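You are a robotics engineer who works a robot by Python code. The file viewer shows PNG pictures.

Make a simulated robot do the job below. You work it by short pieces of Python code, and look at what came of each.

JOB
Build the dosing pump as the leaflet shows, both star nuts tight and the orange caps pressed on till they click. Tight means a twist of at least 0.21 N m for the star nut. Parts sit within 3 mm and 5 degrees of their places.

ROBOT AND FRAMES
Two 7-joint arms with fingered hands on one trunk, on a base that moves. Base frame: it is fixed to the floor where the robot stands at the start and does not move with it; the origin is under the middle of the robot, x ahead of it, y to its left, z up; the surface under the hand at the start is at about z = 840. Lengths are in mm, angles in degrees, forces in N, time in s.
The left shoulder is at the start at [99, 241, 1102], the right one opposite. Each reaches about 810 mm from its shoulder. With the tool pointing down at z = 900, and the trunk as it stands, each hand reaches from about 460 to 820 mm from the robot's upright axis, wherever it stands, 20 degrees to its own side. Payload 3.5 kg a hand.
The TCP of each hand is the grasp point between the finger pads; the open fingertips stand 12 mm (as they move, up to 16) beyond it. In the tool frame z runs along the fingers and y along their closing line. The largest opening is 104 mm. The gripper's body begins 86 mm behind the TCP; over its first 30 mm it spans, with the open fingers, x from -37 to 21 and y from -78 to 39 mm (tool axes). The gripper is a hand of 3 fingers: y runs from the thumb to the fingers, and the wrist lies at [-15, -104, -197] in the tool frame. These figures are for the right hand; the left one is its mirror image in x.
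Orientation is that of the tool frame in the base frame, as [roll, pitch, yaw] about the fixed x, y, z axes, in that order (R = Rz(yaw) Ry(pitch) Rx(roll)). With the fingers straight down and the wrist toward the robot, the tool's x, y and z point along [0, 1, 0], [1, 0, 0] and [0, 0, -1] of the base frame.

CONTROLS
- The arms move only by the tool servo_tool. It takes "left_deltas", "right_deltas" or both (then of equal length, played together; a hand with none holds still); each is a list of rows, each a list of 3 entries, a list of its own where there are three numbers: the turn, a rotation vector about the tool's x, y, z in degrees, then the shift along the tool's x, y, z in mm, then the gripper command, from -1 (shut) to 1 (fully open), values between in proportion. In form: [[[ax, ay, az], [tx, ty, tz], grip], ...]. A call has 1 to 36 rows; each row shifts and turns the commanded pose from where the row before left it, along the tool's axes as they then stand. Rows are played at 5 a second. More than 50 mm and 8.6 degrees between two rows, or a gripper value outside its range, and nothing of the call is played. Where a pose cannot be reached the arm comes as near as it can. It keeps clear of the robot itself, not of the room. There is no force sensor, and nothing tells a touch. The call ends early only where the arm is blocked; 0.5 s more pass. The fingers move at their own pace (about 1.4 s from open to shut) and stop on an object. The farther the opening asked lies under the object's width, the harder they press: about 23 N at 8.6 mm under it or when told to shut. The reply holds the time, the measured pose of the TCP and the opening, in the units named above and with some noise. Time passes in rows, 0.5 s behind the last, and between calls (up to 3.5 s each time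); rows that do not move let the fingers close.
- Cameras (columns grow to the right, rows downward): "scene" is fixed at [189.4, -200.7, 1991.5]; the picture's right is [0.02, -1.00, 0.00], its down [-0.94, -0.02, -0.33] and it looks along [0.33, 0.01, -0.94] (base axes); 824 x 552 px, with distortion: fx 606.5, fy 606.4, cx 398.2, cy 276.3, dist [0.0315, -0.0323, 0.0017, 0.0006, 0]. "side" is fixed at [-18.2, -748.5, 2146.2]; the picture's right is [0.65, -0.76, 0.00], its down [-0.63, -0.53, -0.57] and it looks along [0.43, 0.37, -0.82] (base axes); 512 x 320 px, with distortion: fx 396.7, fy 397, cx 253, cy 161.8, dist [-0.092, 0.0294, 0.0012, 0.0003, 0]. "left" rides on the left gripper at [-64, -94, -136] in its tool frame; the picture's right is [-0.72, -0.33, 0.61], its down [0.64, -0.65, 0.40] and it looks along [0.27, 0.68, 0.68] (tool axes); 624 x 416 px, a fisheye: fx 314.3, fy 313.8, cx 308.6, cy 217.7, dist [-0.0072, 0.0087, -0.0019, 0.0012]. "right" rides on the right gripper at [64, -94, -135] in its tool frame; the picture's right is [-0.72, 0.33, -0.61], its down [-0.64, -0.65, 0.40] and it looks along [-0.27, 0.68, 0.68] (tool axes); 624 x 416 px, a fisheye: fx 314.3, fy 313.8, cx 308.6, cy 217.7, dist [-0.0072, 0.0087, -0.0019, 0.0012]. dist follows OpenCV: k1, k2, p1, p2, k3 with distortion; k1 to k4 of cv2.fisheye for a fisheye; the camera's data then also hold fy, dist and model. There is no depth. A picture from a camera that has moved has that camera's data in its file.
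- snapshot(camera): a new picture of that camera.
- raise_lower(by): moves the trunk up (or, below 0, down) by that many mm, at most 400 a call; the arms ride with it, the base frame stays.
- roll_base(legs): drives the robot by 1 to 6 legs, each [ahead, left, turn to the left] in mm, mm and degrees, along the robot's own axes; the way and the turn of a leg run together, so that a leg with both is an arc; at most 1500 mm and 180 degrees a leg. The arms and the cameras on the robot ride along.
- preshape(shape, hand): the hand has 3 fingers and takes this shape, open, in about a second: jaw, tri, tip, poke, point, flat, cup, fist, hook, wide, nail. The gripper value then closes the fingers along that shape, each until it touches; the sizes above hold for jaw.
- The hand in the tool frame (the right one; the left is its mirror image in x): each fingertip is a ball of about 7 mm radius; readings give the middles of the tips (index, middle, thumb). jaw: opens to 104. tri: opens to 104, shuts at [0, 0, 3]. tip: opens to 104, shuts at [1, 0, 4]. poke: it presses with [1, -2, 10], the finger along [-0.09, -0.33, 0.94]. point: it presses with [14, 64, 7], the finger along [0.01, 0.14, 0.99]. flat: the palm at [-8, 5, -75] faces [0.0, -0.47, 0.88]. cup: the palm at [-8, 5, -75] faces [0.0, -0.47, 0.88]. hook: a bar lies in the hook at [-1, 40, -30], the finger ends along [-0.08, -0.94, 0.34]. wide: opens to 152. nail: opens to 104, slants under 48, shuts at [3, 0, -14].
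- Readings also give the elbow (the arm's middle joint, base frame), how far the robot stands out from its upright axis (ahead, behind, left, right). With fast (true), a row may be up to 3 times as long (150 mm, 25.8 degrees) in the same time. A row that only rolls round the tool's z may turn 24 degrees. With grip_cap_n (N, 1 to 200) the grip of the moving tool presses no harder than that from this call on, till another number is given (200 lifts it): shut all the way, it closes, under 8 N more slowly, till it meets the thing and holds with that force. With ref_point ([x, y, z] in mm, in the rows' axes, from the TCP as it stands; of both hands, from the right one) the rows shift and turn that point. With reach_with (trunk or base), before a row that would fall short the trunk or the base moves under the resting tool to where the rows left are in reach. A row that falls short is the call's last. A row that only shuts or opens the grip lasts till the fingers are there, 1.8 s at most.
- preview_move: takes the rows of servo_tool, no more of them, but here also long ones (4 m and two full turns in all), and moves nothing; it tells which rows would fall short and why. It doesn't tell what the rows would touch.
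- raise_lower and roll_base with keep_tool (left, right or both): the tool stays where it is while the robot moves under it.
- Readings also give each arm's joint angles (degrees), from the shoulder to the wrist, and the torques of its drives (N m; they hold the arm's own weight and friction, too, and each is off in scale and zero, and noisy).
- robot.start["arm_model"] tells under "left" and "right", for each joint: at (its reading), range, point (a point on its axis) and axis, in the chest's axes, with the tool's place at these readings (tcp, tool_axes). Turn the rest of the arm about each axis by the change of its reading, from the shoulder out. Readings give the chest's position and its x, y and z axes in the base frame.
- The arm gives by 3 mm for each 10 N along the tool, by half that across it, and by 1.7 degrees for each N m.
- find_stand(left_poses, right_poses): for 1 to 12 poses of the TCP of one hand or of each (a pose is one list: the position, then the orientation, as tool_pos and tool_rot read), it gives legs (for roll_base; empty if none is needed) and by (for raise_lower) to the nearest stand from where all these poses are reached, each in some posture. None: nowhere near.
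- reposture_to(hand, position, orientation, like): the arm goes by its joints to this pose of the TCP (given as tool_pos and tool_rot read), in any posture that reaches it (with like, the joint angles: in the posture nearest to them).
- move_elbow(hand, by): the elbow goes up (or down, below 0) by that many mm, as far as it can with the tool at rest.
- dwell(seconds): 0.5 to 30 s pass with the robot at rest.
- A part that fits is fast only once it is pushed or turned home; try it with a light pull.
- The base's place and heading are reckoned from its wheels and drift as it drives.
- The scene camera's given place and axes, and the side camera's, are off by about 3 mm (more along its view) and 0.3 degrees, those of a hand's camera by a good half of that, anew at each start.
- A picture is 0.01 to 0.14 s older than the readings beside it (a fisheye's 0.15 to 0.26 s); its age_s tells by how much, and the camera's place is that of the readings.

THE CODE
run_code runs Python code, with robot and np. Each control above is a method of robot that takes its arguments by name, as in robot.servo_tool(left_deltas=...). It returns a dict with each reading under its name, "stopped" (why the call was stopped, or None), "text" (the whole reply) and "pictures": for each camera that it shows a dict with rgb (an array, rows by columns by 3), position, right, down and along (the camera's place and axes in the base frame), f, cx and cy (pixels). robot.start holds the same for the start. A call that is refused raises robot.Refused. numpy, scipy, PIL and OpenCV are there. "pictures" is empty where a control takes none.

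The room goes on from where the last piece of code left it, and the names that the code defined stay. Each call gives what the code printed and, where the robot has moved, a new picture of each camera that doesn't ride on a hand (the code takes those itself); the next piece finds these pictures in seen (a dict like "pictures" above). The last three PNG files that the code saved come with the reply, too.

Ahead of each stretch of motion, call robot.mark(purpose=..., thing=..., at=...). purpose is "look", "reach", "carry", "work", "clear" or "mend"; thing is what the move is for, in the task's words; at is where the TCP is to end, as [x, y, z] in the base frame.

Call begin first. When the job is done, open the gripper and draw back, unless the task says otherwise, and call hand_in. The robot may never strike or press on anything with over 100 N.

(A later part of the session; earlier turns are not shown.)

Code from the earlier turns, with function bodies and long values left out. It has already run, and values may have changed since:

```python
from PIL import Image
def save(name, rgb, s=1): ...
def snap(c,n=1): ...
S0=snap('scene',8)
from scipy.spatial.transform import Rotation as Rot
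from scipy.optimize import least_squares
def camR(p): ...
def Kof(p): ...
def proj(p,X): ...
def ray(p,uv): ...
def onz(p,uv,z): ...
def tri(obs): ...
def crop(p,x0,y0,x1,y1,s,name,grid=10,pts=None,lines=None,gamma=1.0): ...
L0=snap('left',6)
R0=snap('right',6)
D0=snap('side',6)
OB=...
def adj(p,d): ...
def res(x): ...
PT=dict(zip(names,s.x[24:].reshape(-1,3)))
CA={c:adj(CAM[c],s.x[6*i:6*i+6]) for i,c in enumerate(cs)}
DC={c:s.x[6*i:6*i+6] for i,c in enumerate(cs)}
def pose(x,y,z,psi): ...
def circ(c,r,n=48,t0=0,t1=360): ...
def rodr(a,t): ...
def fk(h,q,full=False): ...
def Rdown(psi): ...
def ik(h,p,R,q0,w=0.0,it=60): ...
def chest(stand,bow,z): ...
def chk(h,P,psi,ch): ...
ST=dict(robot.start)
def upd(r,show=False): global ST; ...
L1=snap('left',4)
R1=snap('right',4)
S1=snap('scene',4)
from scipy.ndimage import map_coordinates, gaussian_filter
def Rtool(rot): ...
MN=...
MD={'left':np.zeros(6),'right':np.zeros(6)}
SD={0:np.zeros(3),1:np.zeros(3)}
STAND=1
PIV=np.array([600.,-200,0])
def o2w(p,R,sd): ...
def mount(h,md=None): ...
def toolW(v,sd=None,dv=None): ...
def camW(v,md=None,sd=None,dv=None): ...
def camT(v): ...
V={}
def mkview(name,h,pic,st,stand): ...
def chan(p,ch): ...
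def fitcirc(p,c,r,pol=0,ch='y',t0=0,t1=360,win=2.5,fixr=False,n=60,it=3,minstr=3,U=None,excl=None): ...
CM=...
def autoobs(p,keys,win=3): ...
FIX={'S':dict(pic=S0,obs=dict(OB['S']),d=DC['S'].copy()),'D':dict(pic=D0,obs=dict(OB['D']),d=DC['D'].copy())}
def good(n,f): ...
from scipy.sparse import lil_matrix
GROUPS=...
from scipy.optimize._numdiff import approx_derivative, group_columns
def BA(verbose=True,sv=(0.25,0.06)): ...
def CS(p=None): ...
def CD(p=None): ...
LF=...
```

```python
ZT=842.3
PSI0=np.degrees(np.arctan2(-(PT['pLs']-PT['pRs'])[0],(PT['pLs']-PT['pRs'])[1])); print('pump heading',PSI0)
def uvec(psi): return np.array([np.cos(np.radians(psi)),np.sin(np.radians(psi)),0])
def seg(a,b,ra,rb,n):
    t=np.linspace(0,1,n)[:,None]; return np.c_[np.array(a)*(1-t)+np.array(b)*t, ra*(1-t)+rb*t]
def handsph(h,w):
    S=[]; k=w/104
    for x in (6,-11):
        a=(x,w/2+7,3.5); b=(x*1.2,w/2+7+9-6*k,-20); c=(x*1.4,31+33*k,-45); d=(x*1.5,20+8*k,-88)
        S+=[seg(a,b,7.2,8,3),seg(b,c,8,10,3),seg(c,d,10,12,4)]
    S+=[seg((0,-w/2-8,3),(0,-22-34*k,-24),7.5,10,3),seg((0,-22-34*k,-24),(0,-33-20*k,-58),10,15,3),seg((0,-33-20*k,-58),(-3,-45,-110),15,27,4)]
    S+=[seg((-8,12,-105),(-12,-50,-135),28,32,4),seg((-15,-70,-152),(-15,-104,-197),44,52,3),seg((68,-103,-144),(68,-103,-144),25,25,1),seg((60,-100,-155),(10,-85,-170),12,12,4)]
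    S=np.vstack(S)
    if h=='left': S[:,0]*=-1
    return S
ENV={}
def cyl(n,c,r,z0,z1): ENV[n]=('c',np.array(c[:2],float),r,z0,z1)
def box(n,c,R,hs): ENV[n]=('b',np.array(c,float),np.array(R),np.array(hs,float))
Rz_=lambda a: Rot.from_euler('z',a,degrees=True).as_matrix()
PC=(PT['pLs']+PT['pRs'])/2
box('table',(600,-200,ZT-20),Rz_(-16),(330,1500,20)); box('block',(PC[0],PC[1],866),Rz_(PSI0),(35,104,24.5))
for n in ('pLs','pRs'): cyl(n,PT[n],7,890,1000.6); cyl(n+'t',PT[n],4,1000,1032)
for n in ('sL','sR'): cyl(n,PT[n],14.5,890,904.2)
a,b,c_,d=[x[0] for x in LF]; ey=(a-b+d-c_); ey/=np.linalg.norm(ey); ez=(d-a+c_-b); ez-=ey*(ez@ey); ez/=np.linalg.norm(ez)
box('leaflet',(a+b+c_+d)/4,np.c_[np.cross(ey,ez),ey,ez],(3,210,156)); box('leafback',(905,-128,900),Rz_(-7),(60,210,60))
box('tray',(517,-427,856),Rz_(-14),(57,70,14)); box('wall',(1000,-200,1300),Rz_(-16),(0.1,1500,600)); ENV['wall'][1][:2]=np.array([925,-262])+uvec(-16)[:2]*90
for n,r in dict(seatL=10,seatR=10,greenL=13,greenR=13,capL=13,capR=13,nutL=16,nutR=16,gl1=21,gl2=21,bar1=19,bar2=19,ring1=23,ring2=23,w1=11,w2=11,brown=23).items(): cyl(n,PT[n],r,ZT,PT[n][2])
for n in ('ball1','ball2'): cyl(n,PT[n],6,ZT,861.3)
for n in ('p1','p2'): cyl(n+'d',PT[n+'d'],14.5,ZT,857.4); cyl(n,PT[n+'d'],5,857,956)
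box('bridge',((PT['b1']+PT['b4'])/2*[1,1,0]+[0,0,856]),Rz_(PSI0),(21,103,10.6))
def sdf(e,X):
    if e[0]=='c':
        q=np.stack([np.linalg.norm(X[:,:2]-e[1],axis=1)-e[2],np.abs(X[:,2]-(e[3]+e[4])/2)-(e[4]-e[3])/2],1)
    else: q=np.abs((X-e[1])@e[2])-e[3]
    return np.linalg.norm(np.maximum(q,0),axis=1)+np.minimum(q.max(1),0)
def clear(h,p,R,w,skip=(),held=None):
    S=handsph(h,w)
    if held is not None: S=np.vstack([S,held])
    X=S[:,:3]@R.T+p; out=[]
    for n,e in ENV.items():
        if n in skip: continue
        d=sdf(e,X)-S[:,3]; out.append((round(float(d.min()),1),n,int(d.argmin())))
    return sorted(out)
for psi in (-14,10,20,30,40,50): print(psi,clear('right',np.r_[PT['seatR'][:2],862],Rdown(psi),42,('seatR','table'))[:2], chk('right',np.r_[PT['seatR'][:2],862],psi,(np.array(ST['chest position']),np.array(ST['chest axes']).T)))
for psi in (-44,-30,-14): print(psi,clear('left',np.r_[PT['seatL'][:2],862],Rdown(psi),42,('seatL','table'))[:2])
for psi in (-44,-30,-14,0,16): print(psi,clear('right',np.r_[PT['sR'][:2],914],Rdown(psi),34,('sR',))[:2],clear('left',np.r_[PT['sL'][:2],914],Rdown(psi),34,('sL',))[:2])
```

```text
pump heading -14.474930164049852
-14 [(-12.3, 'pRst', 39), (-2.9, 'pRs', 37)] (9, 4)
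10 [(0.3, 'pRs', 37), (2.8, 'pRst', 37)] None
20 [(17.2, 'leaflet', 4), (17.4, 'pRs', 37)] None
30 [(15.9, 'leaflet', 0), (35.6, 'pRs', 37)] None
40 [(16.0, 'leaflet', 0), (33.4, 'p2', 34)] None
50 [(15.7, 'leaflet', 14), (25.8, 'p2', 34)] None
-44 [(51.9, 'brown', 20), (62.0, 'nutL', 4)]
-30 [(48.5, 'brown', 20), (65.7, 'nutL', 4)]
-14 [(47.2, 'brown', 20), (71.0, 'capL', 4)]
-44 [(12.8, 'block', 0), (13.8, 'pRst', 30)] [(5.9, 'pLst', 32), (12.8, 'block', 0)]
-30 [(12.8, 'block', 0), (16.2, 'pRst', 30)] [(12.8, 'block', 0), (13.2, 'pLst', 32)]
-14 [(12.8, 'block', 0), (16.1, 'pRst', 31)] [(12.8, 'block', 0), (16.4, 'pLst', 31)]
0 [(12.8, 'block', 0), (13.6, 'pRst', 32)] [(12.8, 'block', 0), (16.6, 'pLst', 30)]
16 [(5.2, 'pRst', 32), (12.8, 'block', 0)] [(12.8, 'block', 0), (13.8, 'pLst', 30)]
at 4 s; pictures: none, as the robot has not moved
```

```python
from scipy.interpolate import PchipInterpolator
GRIP={'left':1.0,'right':1.0}
def gval(w): return float(np.clip(w/52-1,-1,1))
def cur(h):
    return o2w(ST[h+'_tool_pos'],Rtool(ST[h+'_tool_rot']),SD[STAND])
def psiof(R): return np.degrees(np.arctan2(R[1,1],R[0,1]))
def plan(h,wps,g=None,vmax=42,acc=14,vend=3,gspan=(0.1,0.8),start=None,slow=None):
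    """wps: (x,y,z,psi) in the world; returns poses, grips. slow=(dist,v): last dist mm at <= v"""
    p0,R0=cur(h) if start is None else start
    ps0=psiof(R0); W=np.array([np.r_[p0,ps0]]+[list(w) for w in wps],float)
    W[1:,3]=W[1:,3]+360*np.round((ps0-W[1,3])/360)
    sc=np.array([1,1,1,5.3]); d=np.linalg.norm(np.diff(W,axis=0)*sc,axis=1); keep=np.r_[True,d>1e-6]; W=W[keep]
    if len(W)<2: W=np.vstack([W,W+[0,0,1e-3,0]])
    t=np.r_[0,np.cumsum(np.linalg.norm(np.diff(W,axis=0)*sc,axis=1))]
    Q=PchipInterpolator(t,W)(np.linspace(0,t[-1],600)); ds=np.linalg.norm(np.diff(Q,axis=0)*sc,axis=1)+1e-12; s=np.r_[0,np.cumsum(ds)]; L=s[-1]
    tg=np.diff(Q,axis=0)*sc/ds[:,None]; kap=np.r_[0,np.linalg.norm(np.diff(tg,axis=0),axis=1)/ds[1:],0]; kap=gaussian_filter(kap,6)
    v=np.minimum(vmax,np.maximum(np.sqrt(1.5*acc/np.maximum(kap,1e-9)),12))
    if slow: v=np.where(L-s<slow[0],np.minimum(v,slow[1]),v)
    v[0]=min(v[0],4); v[-1]=min(v[-1],vend)
    for i in range(1,len(v)): v[i]=min(v[i],np.sqrt(v[i-1]**2+2*acc*ds[i-1]))
    for i in range(len(v)-2,-1,-1): v[i]=min(v[i],np.sqrt(v[i+1]**2+2*0.7*acc*ds[i]))
    tt=np.r_[0,np.cumsum(ds/((v[1:]+v[:-1])/2))]; n=max(1,int(np.ceil(tt[-1])))
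    T_=np.linspace(0,tt[-1],n+1)[1:]; Qn=np.stack([np.interp(T_,tt,Q[:,k]) for k in range(4)],1)
    tilt=Rot.from_matrix(R0@Rdown(ps0).T).as_rotvec(); fr=np.interp(T_,tt,s)/L
    poses=[(q[:3],Rot.from_rotvec(tilt*(1-f)).as_matrix()@Rdown(q[3])) for q,f in zip(Qn,fr)]
    g0=GRIP[h]; g1=g0 if g is None else g
    gs=g0+(g1-g0)*np.clip((np.arange(1,n+1)/n-gspan[0])/(gspan[1]-gspan[0]),0,1)
    return dict(h=h,start=(p0,R0),poses=poses,gs=gs)
def rows(pl):
    p,R=pl['start']; out=[]
    for (q,Rq),g in zip(pl['poses'],pl['gs']):
        out.append([np.degrees(Rot.from_matrix(R.T@Rq).as_rotvec()).round(4).tolist(),(R.T@(q-p)).round(3).tolist(),round(float(g),4)]); p,R=q,Rq
    return out
def check(pl,skip=(),held=None,w=None,pv=True):
    best={}
    for i,((q,R),g) in enumerate(zip(pl['poses'],pl['gs'])):
        for d,n,j in clear(pl['h'],q,R,(g+1)*52 if w is None else w,skip,held)[:3]:
            if n not in best or d<best[n][0]: best[n]=(d,n,i,j)
    print(pl['h'],len(pl['gs']),'rows; clearance',sorted(best.values())[:4])
    if pv:
        r=robot.preview_move(**{pl['h']+'_deltas':rows(pl)[:36]}); print('   ',r['text'].split('\n')[0])
def run(*pls,**kw):
    rr={pl['h']:rows(pl) for pl in pls}; n=max(len(x) for x in rr.values())
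    for h in rr: rr[h]+= [[[0,0,0],[0,0,0],rr[h][-1][2]]]*(n-len(rr[h]))
    for i in range(0,n,36):
        r=upd(robot.servo_tool(**{h+'_deltas':x[i:i+36] for h,x in rr.items()},**kw))
        if r['stopped']: break
    for pl in pls:
        h=pl['h']; GRIP[h]=float(pl['gs'][-1]); p,R=cur(h)
        print(h,'at',p,'err',p-pl['poses'][-1][0],'rot',ST[h+'_tool_rot'],'w',ST[h+'_width'],'t',ST['time'])
    extra=[l for l in r['text'].split('\n') if l.split(':')[0] not in robot.start]
    if extra: print(extra)
    return r
def look(name,h,n=3):
    return mkview(name,h,snap(h,n),ST,STAND)
def chestof(dz):
    x,y,hd=ST['robot x, y, heading']; lift=-200-ST['trunk travel left (down, up)'][0]+dz
    return chest((x,y,hd),max(0,12.8-0.05*lift),1105+lift)
for dz in (-80,-100,-120):
    ch=chestof(dz)
    print(dz,[chk('right',(695.6,-355.2,z),25,ch) for z in (862,905)],[chk('left',(536,127,z),-34,ch) for z in (862,905)],[chk('left',(641,-178,z),-24,ch) for z in (914,960)],[chk('right',(626,-236,z),-10,ch) for z in (914,960)])
```

```text
-80 [(37, 4), (42, 4)] [(16, 4), (14, 4)] [(29, 2), (30, 2)] [(33, 6), (31, 6)]
-100 [(43, 2), (44, 2)] [(14, 4), (11, 4)] [(30, 2), (30, 2)] [(31, 6), (29, 6)]
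-120 [(45, 2), (46, 2)] [(11, 4), (9, 4)] [(31, 2), (31, 2)] [(30, 6), (29, 6)]
at 4 s; pictures: none, as the robot has not moved
```

```python
robot.mark(purpose='reach',thing='white valve seats',at=[695.6,-355.2,905])
upd(robot.raise_lower(by=-80))
print(cur('right')[0],cur('left')[0],ST['chest position'])
a=PT['seatR']; b=PT['seatL']
pr=plan('right',[(625,-385,1015,20),(a[0],a[1],925,26),(a[0],a[1],900,26)],g=gval(42))
pl=plan('left',[(b[0],b[1],935,-32),(b[0],b[1],900,-32)],g=gval(42))
check(pr); check(pl)
```

```text
[ 432.22 -451.89 1083.2 ] [ 524.17  -42.17 1156.2 ] [95.2, -41.7, 1174.3]
right 14 rows; clearance [(30.5, 'leaflet', 13, 0), (31.6, 'seatR', 13, 0), (32.3, 'pRst', 13, 37), (66.7, 'p2', 10, 21)]
    every row is in reach
left 12 rows; clearance [(31.6, 'seatL', 11, 0), (47.0, 'table', 11, 0), (67.3, 'brown', 11, 20), (103.8, 'nutL', 8, 0)]
    every row is in reach
at 6 s; pictures: scene, side
```

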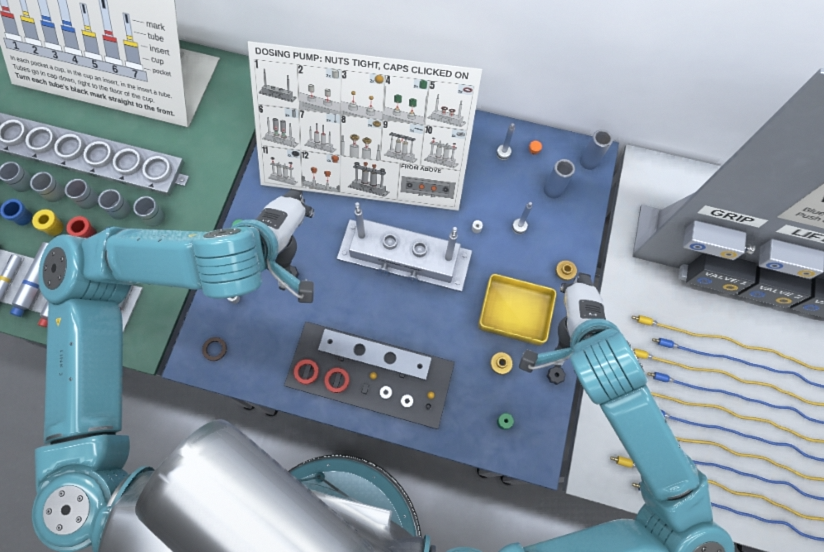

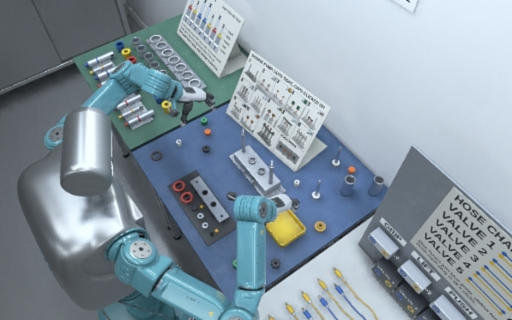

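```python
look('L2','left',4); look('R2','right',4)
run(pr,pl)
look('L3','left'); look('R3','right')
print(ST['right_fingertips'],ST['left_fingertips'],ST['right_joint angles'],ST['left_joint angles'])
def tipsW(v):
    p,R=toolW(v); return v['tips']@R.T+p
def show(nm,fn,box=(0,0,624,416),s=2.2,circs=(),grid=50,pts=True,gamma=1.0):
    v=V[nm]; c=camW(v)
    P_=np.vstack([tipsW(v)]+([np.array(list(PT.values()))] if pts else []))
    return crop(c,*box,s,fn,grid=grid,pts=proj(c,P_),lines=[proj(c,circ(cc,r)) for cc,r in circs],gamma=gamma)
show('L3','a.png'); show('R3','b.png')
crop(V['L2']['pic'],250,0,520,260,5,'c.png')
```

```text
right at [ 693.9  -353.21  898.8 ] err [-1.65  1.99 -1.2 ] rot [-179.7, -0.2, 116.2] w 41.9 t 9.2
left at [536.21 127.22 898.9 ] err [ 0.19  0.16 -1.1 ] rot [-179.7, -0.2, 57.8] w 42.6 t 9.2
["left joints allow a turn about the tool's z of: [210.0, -120.0]", "right joints allow a turn about the tool's z of: [90.0, -10.0]"]
[[5.2, 27.6, 4.5], [-11.3, 28.3, 4.5], [0.1, -29.2, 3.1]] [[-5.9, 28.2, 3.8], [10.8, 28.0, 4.3], [-0.4, -29.3, 2.8]] [78.0, 15.1, -45.0, 38.5, 63.7, -63.0, -28.3] [67.3, 72.1, -71.6, 128.5, 51.3, -57.7, 42.8]
at 9 s; pictures: scene, side, a.png, b.png, c.png
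```

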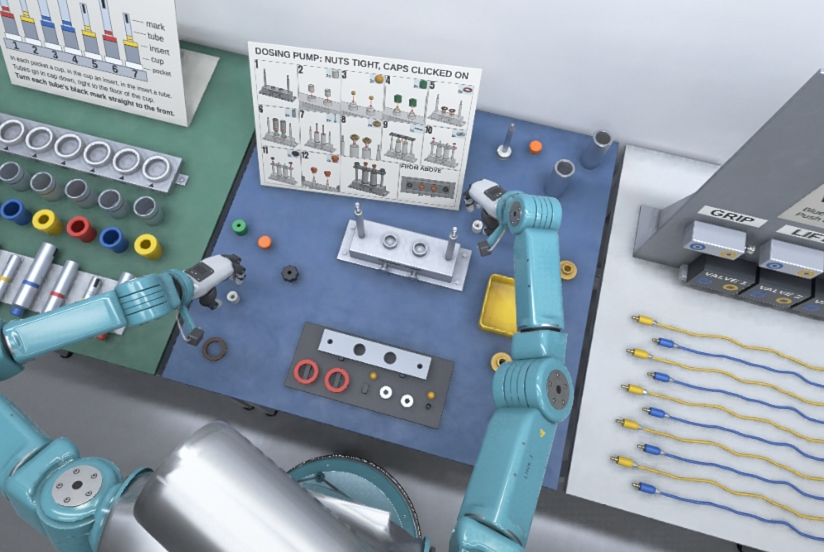

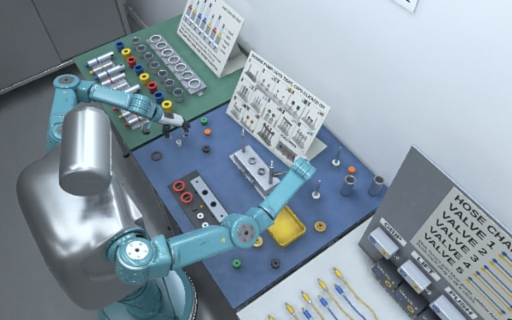

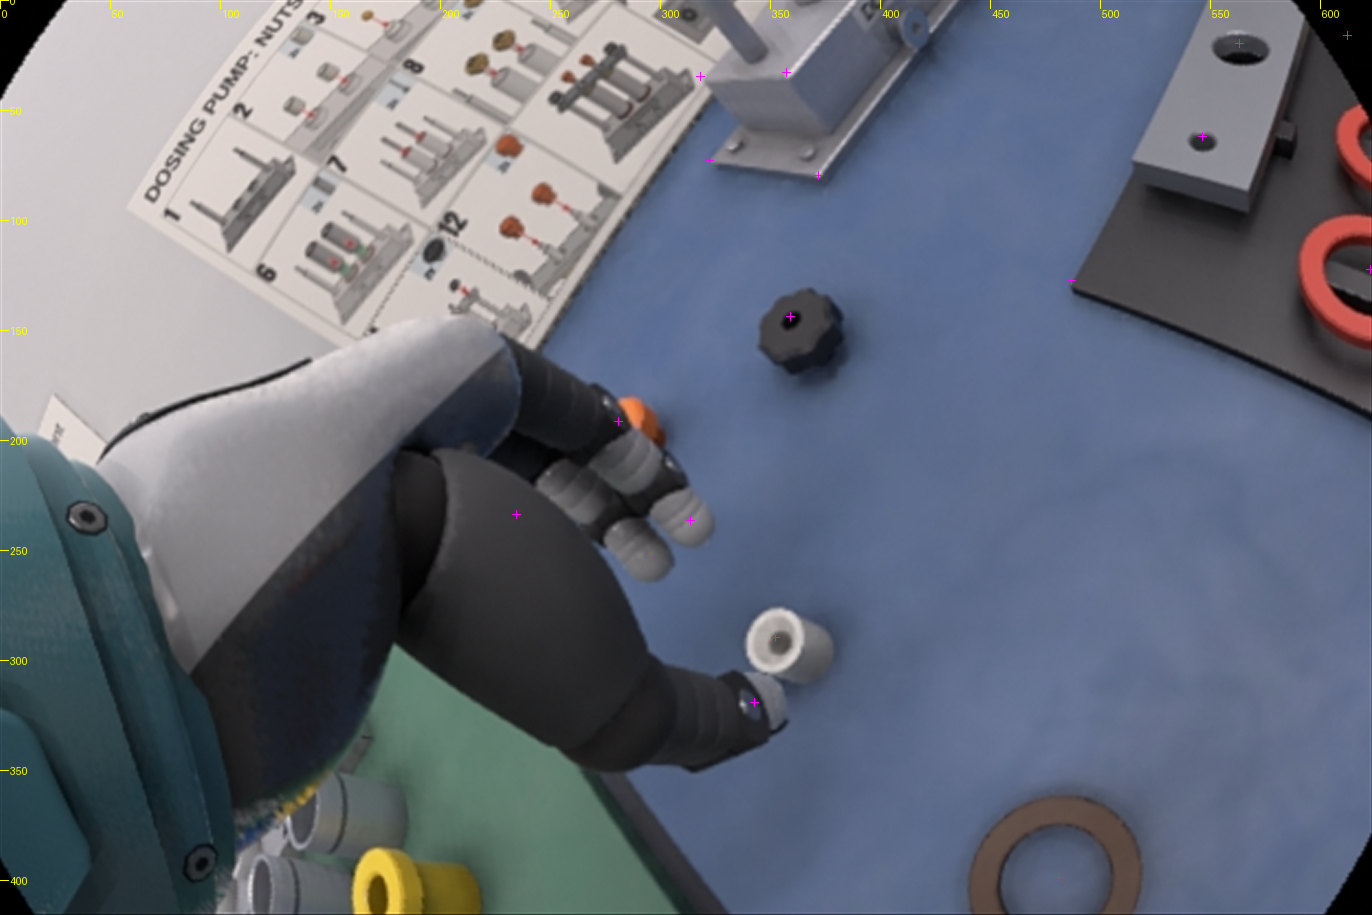

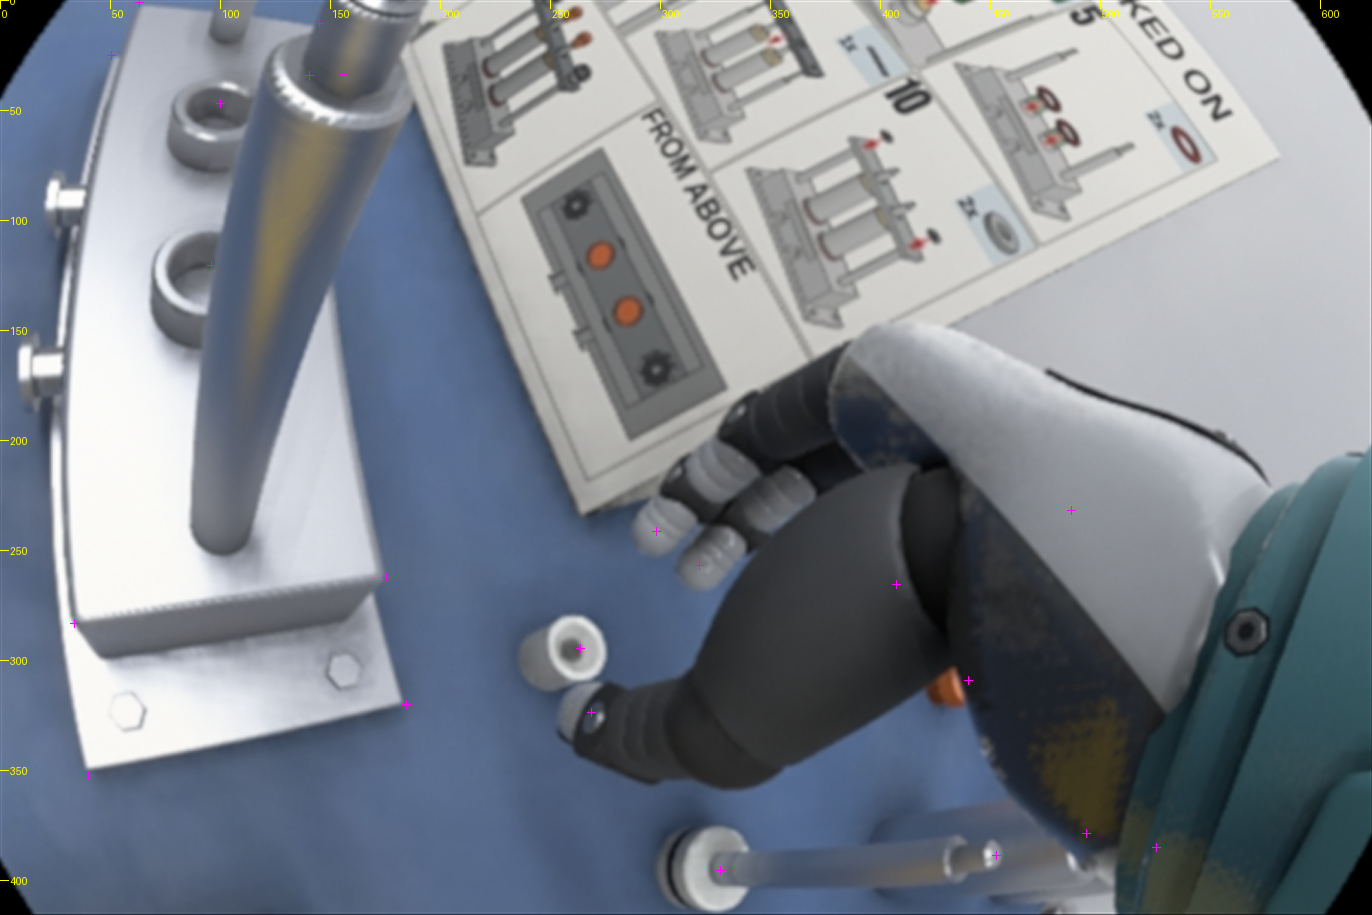

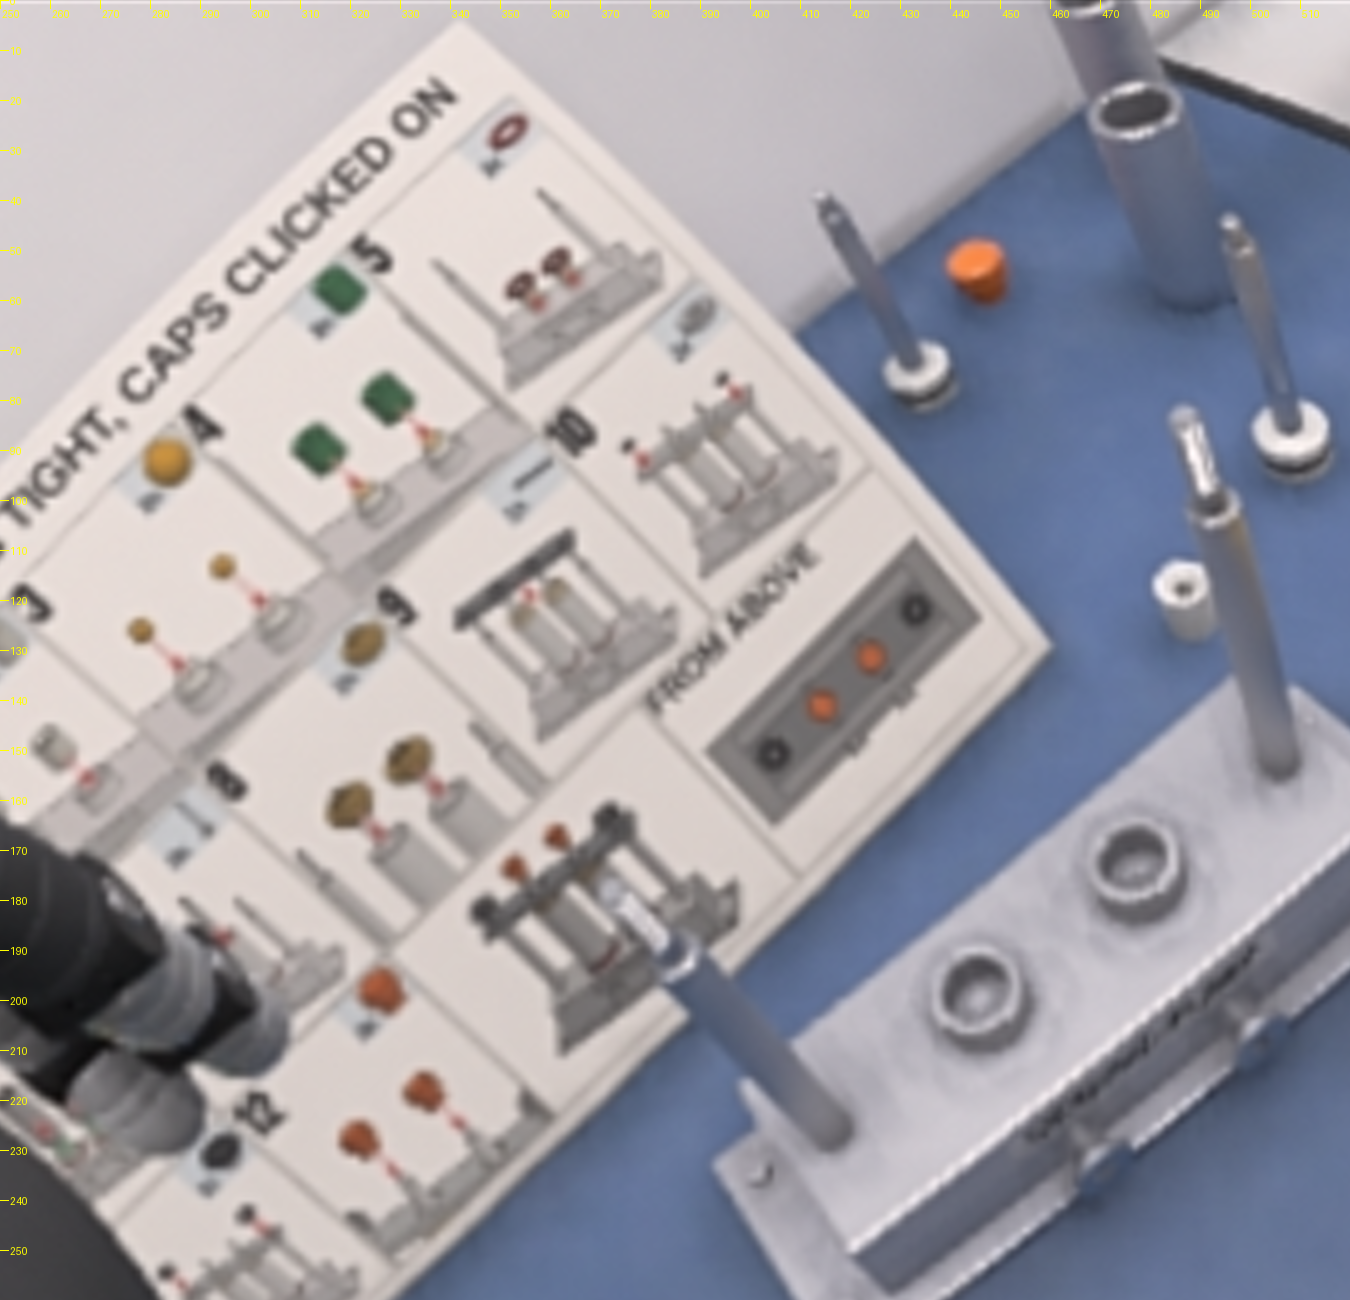

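```python
def visible(v,X,skip=()):
    """X (n,3) world points: not hidden by the own hand or by other things"""
    c=camW(v); o=c['position']; p,R=toolW(v); w=v['tips'][0][1]-v['tips'][2][1]-15
    S=handsph(v['hand'],max(w,0))[:-5]; C=S[:,:3]@R.T+p
    D=X-o; L=np.linalg.norm(D,axis=1); D=D/L[:,None]
    t=np.clip((C-o)@D.T,0,L[None,:]); dist=np.linalg.norm((C-o)[:,None]-t[...,None]*D[None],axis=2)-S[:,3:4]
    ok=dist.min(0)>1.0
    tt=np.linspace(0.05,0.97,120); Q=(o+(tt[:,None,None]*L[None,:,None])*D[None]).reshape(-1,3)
    for n,e in ENV.items():
        if n in skip or n in('table','wall','block','bridge','leafback'): continue
        ok&=sdf(e,Q).reshape(len(tt),-1).min(0)>1.0
    return ok
def fitv(v,c,r,pol,ch,skip=(),win=3,fixr=False,excl=(),minfrac=0.5,it=4):
    if isinstance(v,str): v=V[v]
    t=np.arange(0,360,6.); X=np.array(c)+r*np.stack([np.cos(np.radians(t)),np.sin(np.radians(t)),0*t],1)
    ok=visible(v,X,skip)
    if ok.mean()<minfrac: return None
    return fitcirc(camW(v),c,r,pol,ch,win=win,it=it,fixr=fixr,excl=[(a-3,a+3) for a in t[~ok]]+list(excl))
CM.update(b1=(4.75,-1,'y'),b4=(4.75,-1,'y'),b2=(11.5,-1,'y'),b3=(11.5,-1,'y'),ring1=(23,1,'red'),ring2=(23,1,'red'),w1=(11.2,1,'y'),w2=(11.2,1,'y'),ball1=(5.9,1,'r'),ball2=(5.9,1,'r'),seatL=(10.15,1,'y'),seatR=(10.15,1,'y'),
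  nutL=(3.7,-1,'y'),nutR=(3.7,-1,'y'),gl1=(6.3,-1,'R'),gl2=(6.3,-1,'R'),sL=(10.6,-1,'y'),sR=(10.6,-1,'y'),bar1=(14.8,-1,'y'),bar2=(14.8,-1,'y'),p1d=(14.7,1,'y'),p2d=(14.7,1,'y'),brown=(23,1,'r'))
GONE=set()
def addobs(nm,keys=None,win=4,verbose=True):
    v=V[nm]; c=camW(v)
    for n in (keys or CM):
        if n in GONE: continue
        r,pol,ch=CM[n]; u=proj(c,PT[n])[0]; d=PT[n]-c['position']
        if not(6<u[0]<618 and 6<u[1]<410) or np.hypot(u[0]-308,u[1]-218)>325 or -d[2]/np.linalg.norm(d)<0.45: continue
        if n.startswith('ball') and -d[2]/np.linalg.norm(d)<0.9: continue
        f=fitv(v,PT[n],r,pol,ch,skip=(n,),win=win,minfrac=0.7)
        if f is None: continue
        ok=abs(f['r']-r)<0.9 and f['rms']<0.25 and f['n']>=35
        if ok: v['obs'][n]=tuple(f['uv'])
        if verbose: print('  ',nm,n,(f['uv']-u).round(1),(f['c']-PT[n])[:2].round(2),'r',round(f['r'],2),round(f['rms'],2),f['n'],'' if ok else 'REJ')
for nm in ('L2','R2','L3','R3'): addobs(nm)
crop(V['R3']['pic'],10,220,290,370,5,'a.png'); crop(V['L3']['pic'],300,0,624,150,4,'b.png'); crop(V['R3']['pic'],40,0,220,170,7,'c.png')
```

```text
L2 b1 [0.4 0.5] [-0.87  0.13] r 4.91 0.09 60 
   L2 b2 [0.4 0.6] [-0.93  0.23] r 11.6 0.09 60 
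   L2 b3 [0.6 0.4] [-0.98 -0.03] r 11.56 0.01 60 
   L2 b4 [0.9 0. ] [-1.1  -0.69] r 4.82 0.1 60 
   L2 ring1 [0.3 0.6] [-0.83  0.23] r 23.06 0.09 35 
   L2 ring2 [0.5 0.7] [-1.12  0.2 ] r 23.02 0.1 60 
   L2 w1 [0.7 0.6] [-1.27 -0.05] r 11.31 0.09 60 
   L2 ball1 [0.6 0.5] [-1.14 -0.03] r 5.84 0.03 60 
   L2 seatL [-0.2  0.5] [-0.43  0.81] r 10.14 0.09 60 
   L2 seatR [ 0.3 -0.5] [ 0.15 -1.17] r 10.45 0.1 50 
   L2 capL [ 1.3 -2. ] [ 0.79 -3.85] r 8.82 0.46 58 REJ
   L2 capR [ 0.1 -0.5] [ 0.8  -1.67] r 13.27 0.1 60 
   L2 nutL [0.  0.5] [-0.55  0.42] r 3.61 0.09 60 
   L2 gl1 [ 0.6 -0.2] [-0.8  -1.08] r 5.9 0.09 60 
   L2 sL [ 0.2 -0.1] [-0.12 -0.34] r 10.46 0.1 60 
   L2 sR [ 0.3 -0.3] [-0.18 -0.63] r 10.47 0.1 60 
   L2 bar1 [ 0.3 -0.6] [ 0.51 -2.09] r 14.59 0.08 60 
   L2 p1d [ 0.1 -0.5] [ 0.7 -1.5] r 15.04 0.1 53 
   L2 p2d [ 0.2 -0.9] [ 0.64 -2.28] r 14.93 0.1 52 
   R2 seatR [-0.3  0.5] [-1.2  0. ] r 10.52 0.1 60 
   R2 capR [-0.2  0.5] [-1.68 -0.05] r 13.29 0.18 60 
   R2 nutR [-0.9  0.3] [-0.77  0.98] r 3.78 0.09 60 
   R2 gl1 [-0.6  0.7] [-1.71  0.62] r 5.82 0.09 60 
   R2 gl2 [-0.6  0.3] [-0.62  0.5 ] r 6.45 0.0 60 
   R2 sL [-0.1  0.8] [-1.28 -0.9 ] r 9.96 0.15 60 
   R2 sR [-0.4  0.7] [-1.34 -0.27] r 10.2 0.11 60 
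   R2 bar1 [-0.3  0.1] [-0.83  0.59] r 14.16 0.15 60 
   R2 bar2 [0.3 0.1] [ 0.55 -0.73] r 14.22 0.2 60 
   R2 p1d [-0.1  0.3] [-1.   -0.07] r 15.24 0.21 53 
   R2 p2d [-0.2  0.4] [-0.9  0. ] r 14.81 0.1 51 
   L3 b1 [0.  2.5] [-0.11  2.8 ] r 4.52 0.17 60 
   L3 b2 [0.2 2.3] [-0.04  3.41] r 10.97 0.23 60 
   L3 seatL [-0.7  0.9] [0.22 0.73] r 9.86 0.1 57 
   L3 nutL [0.2 1.8] [-0.99  1.67] r 3.86 0.1 60 
   L3 brown [-2.5  2. ] [0.77 1.59] r 22.92 0.09 37 
   R3 seatR [-1.7 -0.6] [-0.9   0.94] r 9.88 0.1 51 
   R3 p2d [-0.8 -0.8] [-0.19  0.95] r 14.63 0.09 44
at 9 s; pictures: a.png, b.png, c.png
```

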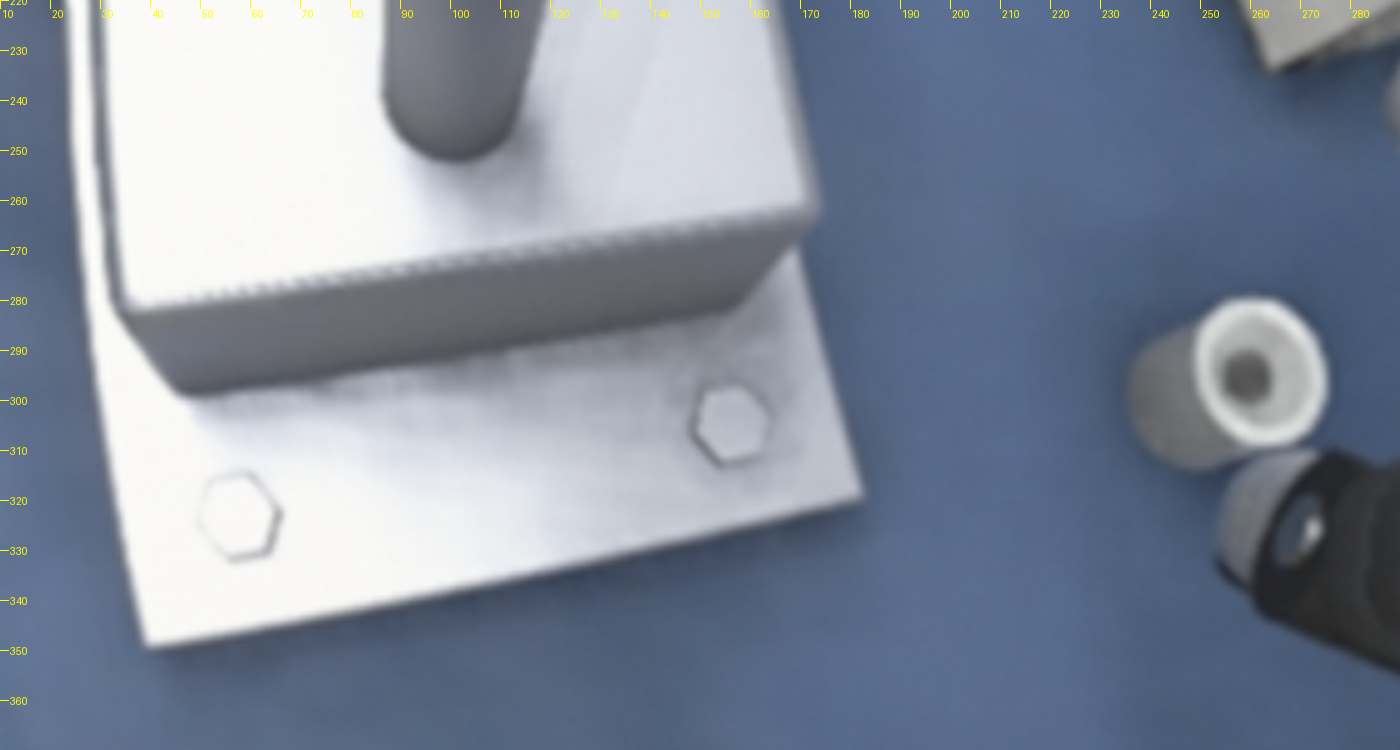

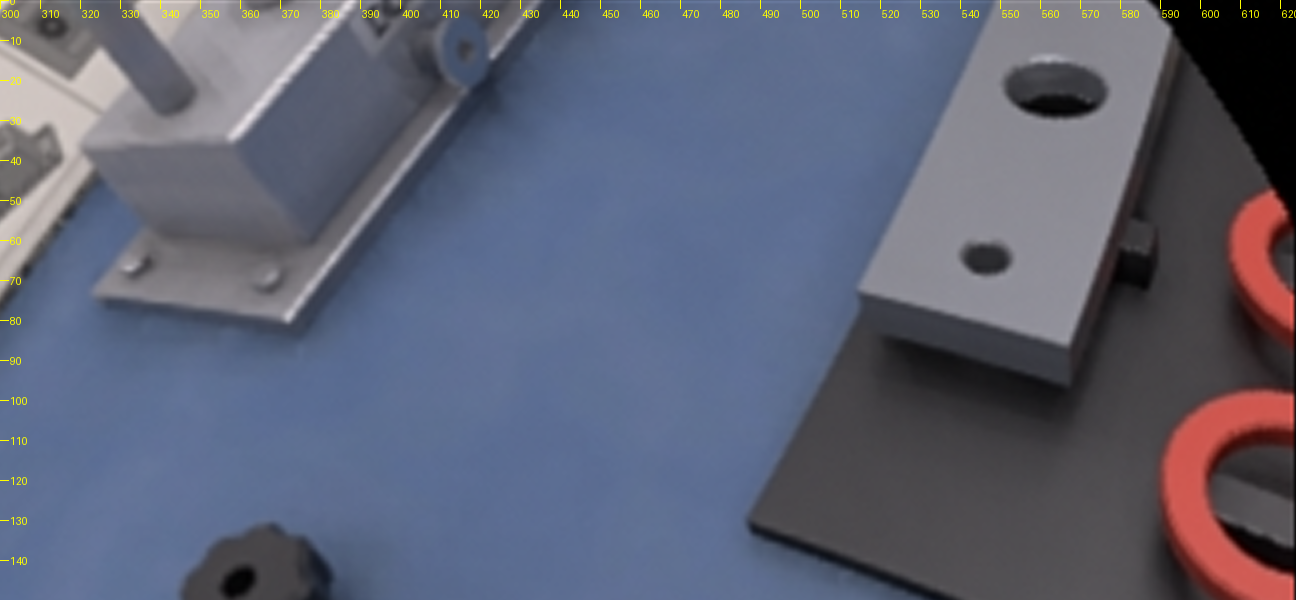

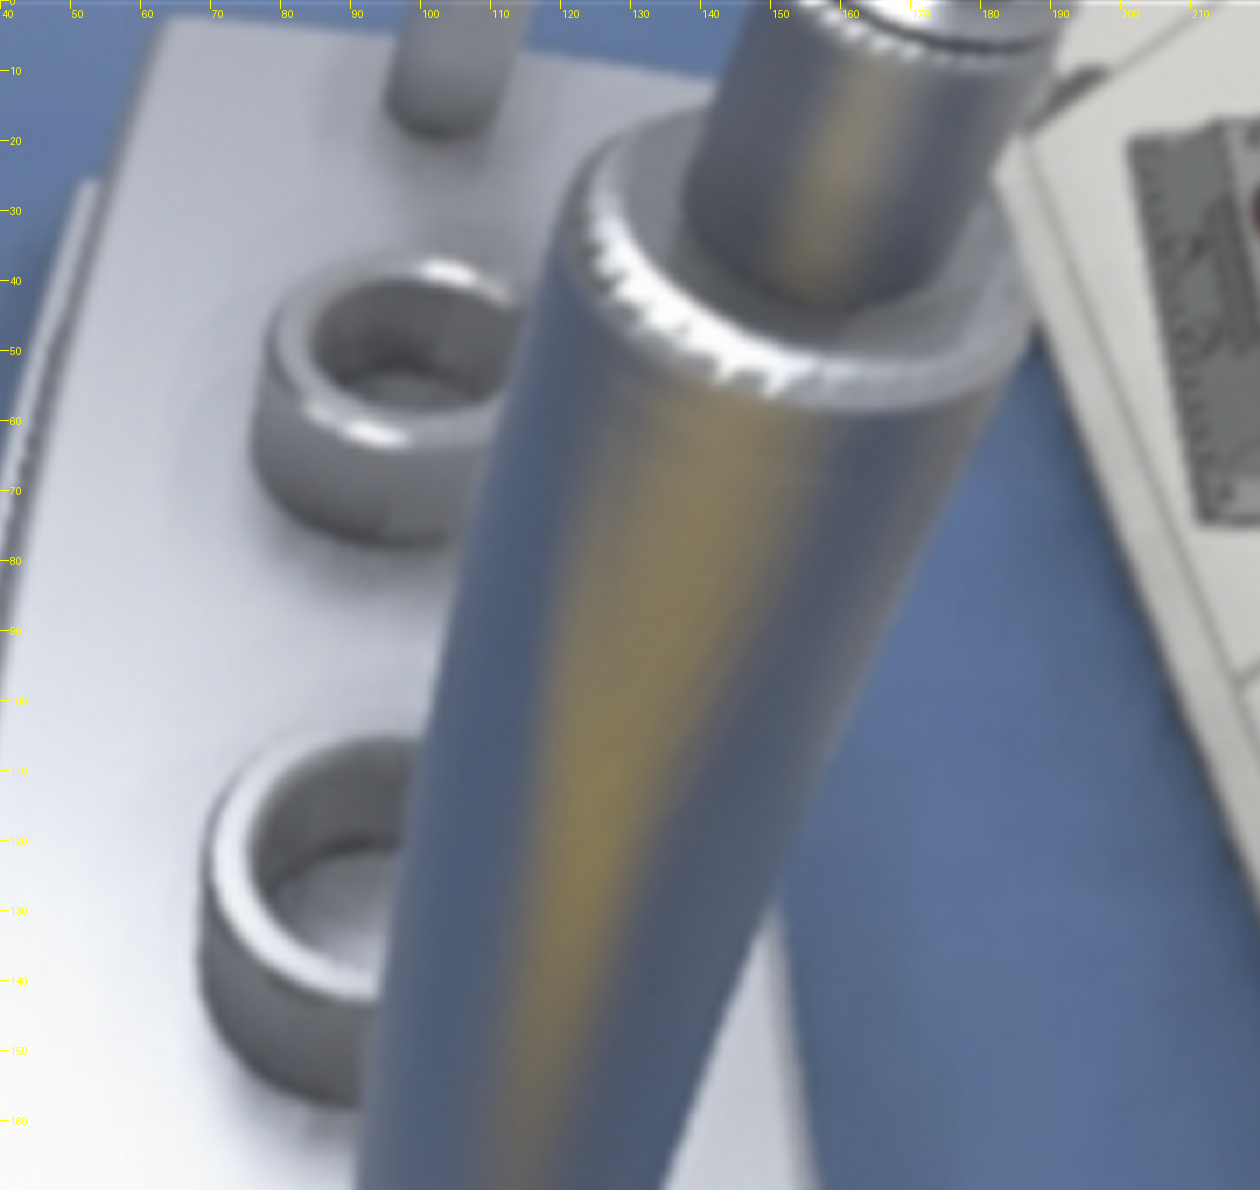

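```python
V['R3']['obs'].update(c_nr=(38.6,349.8),c_fr=(182.7,319.2),c_nl=(51.4,25.6))
V['L3']['obs'].update(c_fl=(323,73.5),c_nl=(372,80.7),m1=(487,130.5))
for n in ('sL','sR'):
    f=fitv('R3',PT[n],10.5,-1,'y',skip=(n,),minfrac=0.3); print(n,f['uv'],f['r'],f['rms'],f['n'],f['c']-PT[n]); V['R3']['obs'][n]=tuple(f['uv'])
f=fitv('L3',PT['ring1'],23,1,'red',skip=('ring1',),minfrac=0.3); print(f['uv'],f['r'],f['n'])
V['L3']['obs'].pop('brown',None)
BA()
for n in ['sL','sR','seatL','seatR','c_nl']: print(n,PT[n])
def intool(v,X):
    p,R=toolW(V[v] if isinstance(v,str) else v); return R.T@(X-p)
print(intool('R3',PT['seatR']),intool('L3',PT['seatL']))
a=show('R3',None,(240,200,370,350),5,[(PT['seatR'],10),(PT['seatR']-[0,0,20],10)],10,False); b=show('L3',None,(260,200,390,350),5,[(PT['seatL'],10),(PT['seatL']-[0,0,20],10)],10,False)
def side(ims,fn):
    W=sum(i.width for i in ims); H=max(i.height for i in ims); o=Image.new('RGB',(W,H)); x=0
    for i in ims: o.paste(i,(x,0)); x+=i.width
    o.save(fn)
side([a,b],'a.png')
```

```text
sL [99.32 49.04] 9.703351882572052 0.09107486531066235 36 [-1.09 -2.11  0.  ]
sR [ 95.69 121.18] 10.927766409069761 0.08214727135569515 28 [-0.22 -0.21  0.  ]
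[622.24 124.65] 22.744088542324064 30
ML [ 2.04 -1.67  0.95  0.04  0.13  0.02] +- [0.62 0.61 1.03 0.06 0.08 0.08]
MR [-3.6   0.94 -0.77 -0.06 -0.11 -0.1 ] +- [0.63 0.71 1.03 0.08 0.06 0.08]
SD {1: array([-0.96, -0.1 ,  0.01])}
S 44 rms 0.16  []
D 26 rms 0.2  [('c_nr', 0.7)]
L0 33 rms 0.21 [-0.01 -0.1   0.31 -0.15 -0.04  0.01] [('c_nl', 0.7)]
R0 33 rms 0.28 [ 0.04  0.09  0.13  0.03 -0.06  0.01] [('pRs', 0.7), ('p1t', 1.0)]
L1 18 rms 0.08 [-0.23  0.41  0.15  0.1   0.04 -0.06] []
R1 12 rms 0.15 [-0.14 -0.02 -0.33 -0.04  0.1  -0.05] []
L2 18 rms 0.17 [ 0.37 -0.19 -0.62  0.08 -0.02 -0.  ] []
R2 11 rms 0.14 [ 0.17 -0.08  0.14  0.02 -0.02  0.02] []
L3 7 rms 0.09 [-0.15 -0.    0.13 -0.05 -0.    0.03] []
R3 7 rms 0.54 [-0.01 -0.11  0.08  0.02  0.02  0.03] [('sL', 1.3)]
sL [ 641.52 -179.44  902.4 ]
sR [ 626.51 -237.69  902.41]
seatL [536.49 127.29 861.48]
seatR [ 695.49 -356.8   861.44]
c_nl [622.95 -71.1  846.8 ]
[-3.04  0.15 37.43] [ 1.15  0.08 37.55]
at 9 s; pictures: a.png
```

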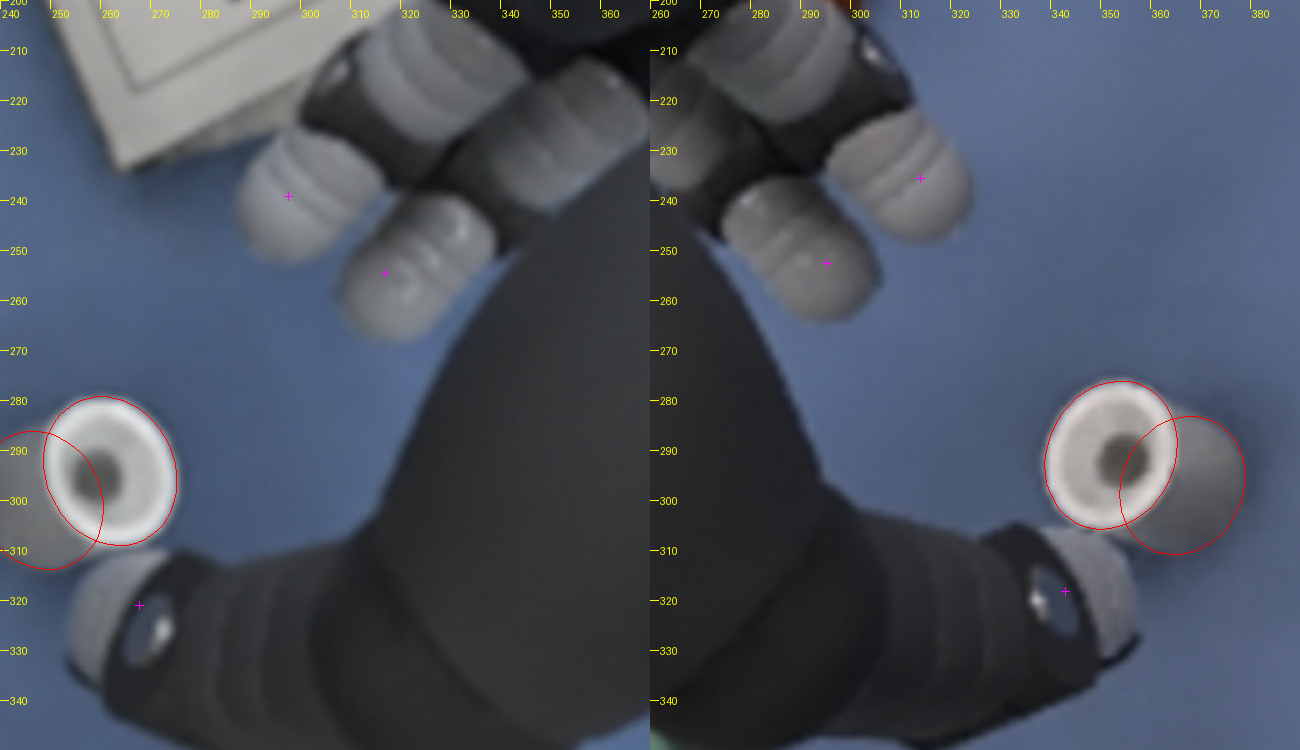

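```python
V['R3']['obs'].pop('sL'); BA(False)
def tcpfor(h,X,psi,off):
    """TCP xy so that world point X lies at tool offset off=(x,y) (given for the right hand)"""
    o=np.array([off[0]*(1 if h=='right' else -1),off[1],0]); return (np.array([X[0],X[1],0])-Rdown(psi)@o)[:2]
def nowpsi(h): return psiof(cur(h)[1])
print(PT['seatR'],PT['seatL'],MD)
ps=[]
for h,n in (('right','seatR'),('left','seatL')):
    psi=nowpsi(h); xy=tcpfor(h,PT[n],psi,(-2.3,1.0))
    ps.append(plan(h,[(*xy,880,psi),(*xy,PT[n][2],psi)],g=gval(32),vmax=14,acc=6,vend=2))
run(*ps)
look('L4','left'); look('R4','right')
ims=[]
for nm,n in (('R4','seatR'),('L4','seatL')):
    f=fitv(nm,PT[n],9.9,1,'y',skip=(n,),minfrac=0.2,fixr=True); print(nm,intool(nm,PT[n]),intool(nm,f['c']),f['rms'],f['n'],V[nm]['tips'].tolist())
    ims.append(show(nm,None,(245,220,365,340),5.5,[(PT[n],10)],10,False))
side(ims,'a.png')
```

```text
[ 695.42 -356.71  861.49] [536.49 127.32 861.53] {'left': array([ 2.1 , -1.6 ,  0.93,  0.04,  0.13,  0.03]), 'right': array([-3.52,  0.96, -0.76, -0.06, -0.11, -0.1 ])}
right at [ 694.75 -356.36  861.7 ] err [ 1.25 -1.27  0.21] rot [179.8, 0.0, 116.1] w 32.4 t 10.7
left at [535.61 125.4  861.3 ] err [ 1.19 -0.51 -0.23] rot [179.6, 0.1, 57.9] w 31.9 t 10.7
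["left joints allow a turn about the tool's z of: [210.0, -120.0]", "right joints allow a turn about the tool's z of: [90.0, 0.0]"]
R4 [-0.61  0.44  0.21] [-1.45  0.52  0.21] 0.10434048384742899 49 [[5.7, 23.4, 3.9], [-11.1, 22.9, 4.0], [0.1, -22.4, 2.8]]
L4 [ 2.1  -0.27 -0.24] [ 2.3   0.35 -0.23] 0.1001198656622414 43 [[-5.6, 23.1, 4.2], [10.6, 22.6, 3.7], [-0.1, -24.1, 2.6]]
at 11 s; pictures: scene, side, a.png
```

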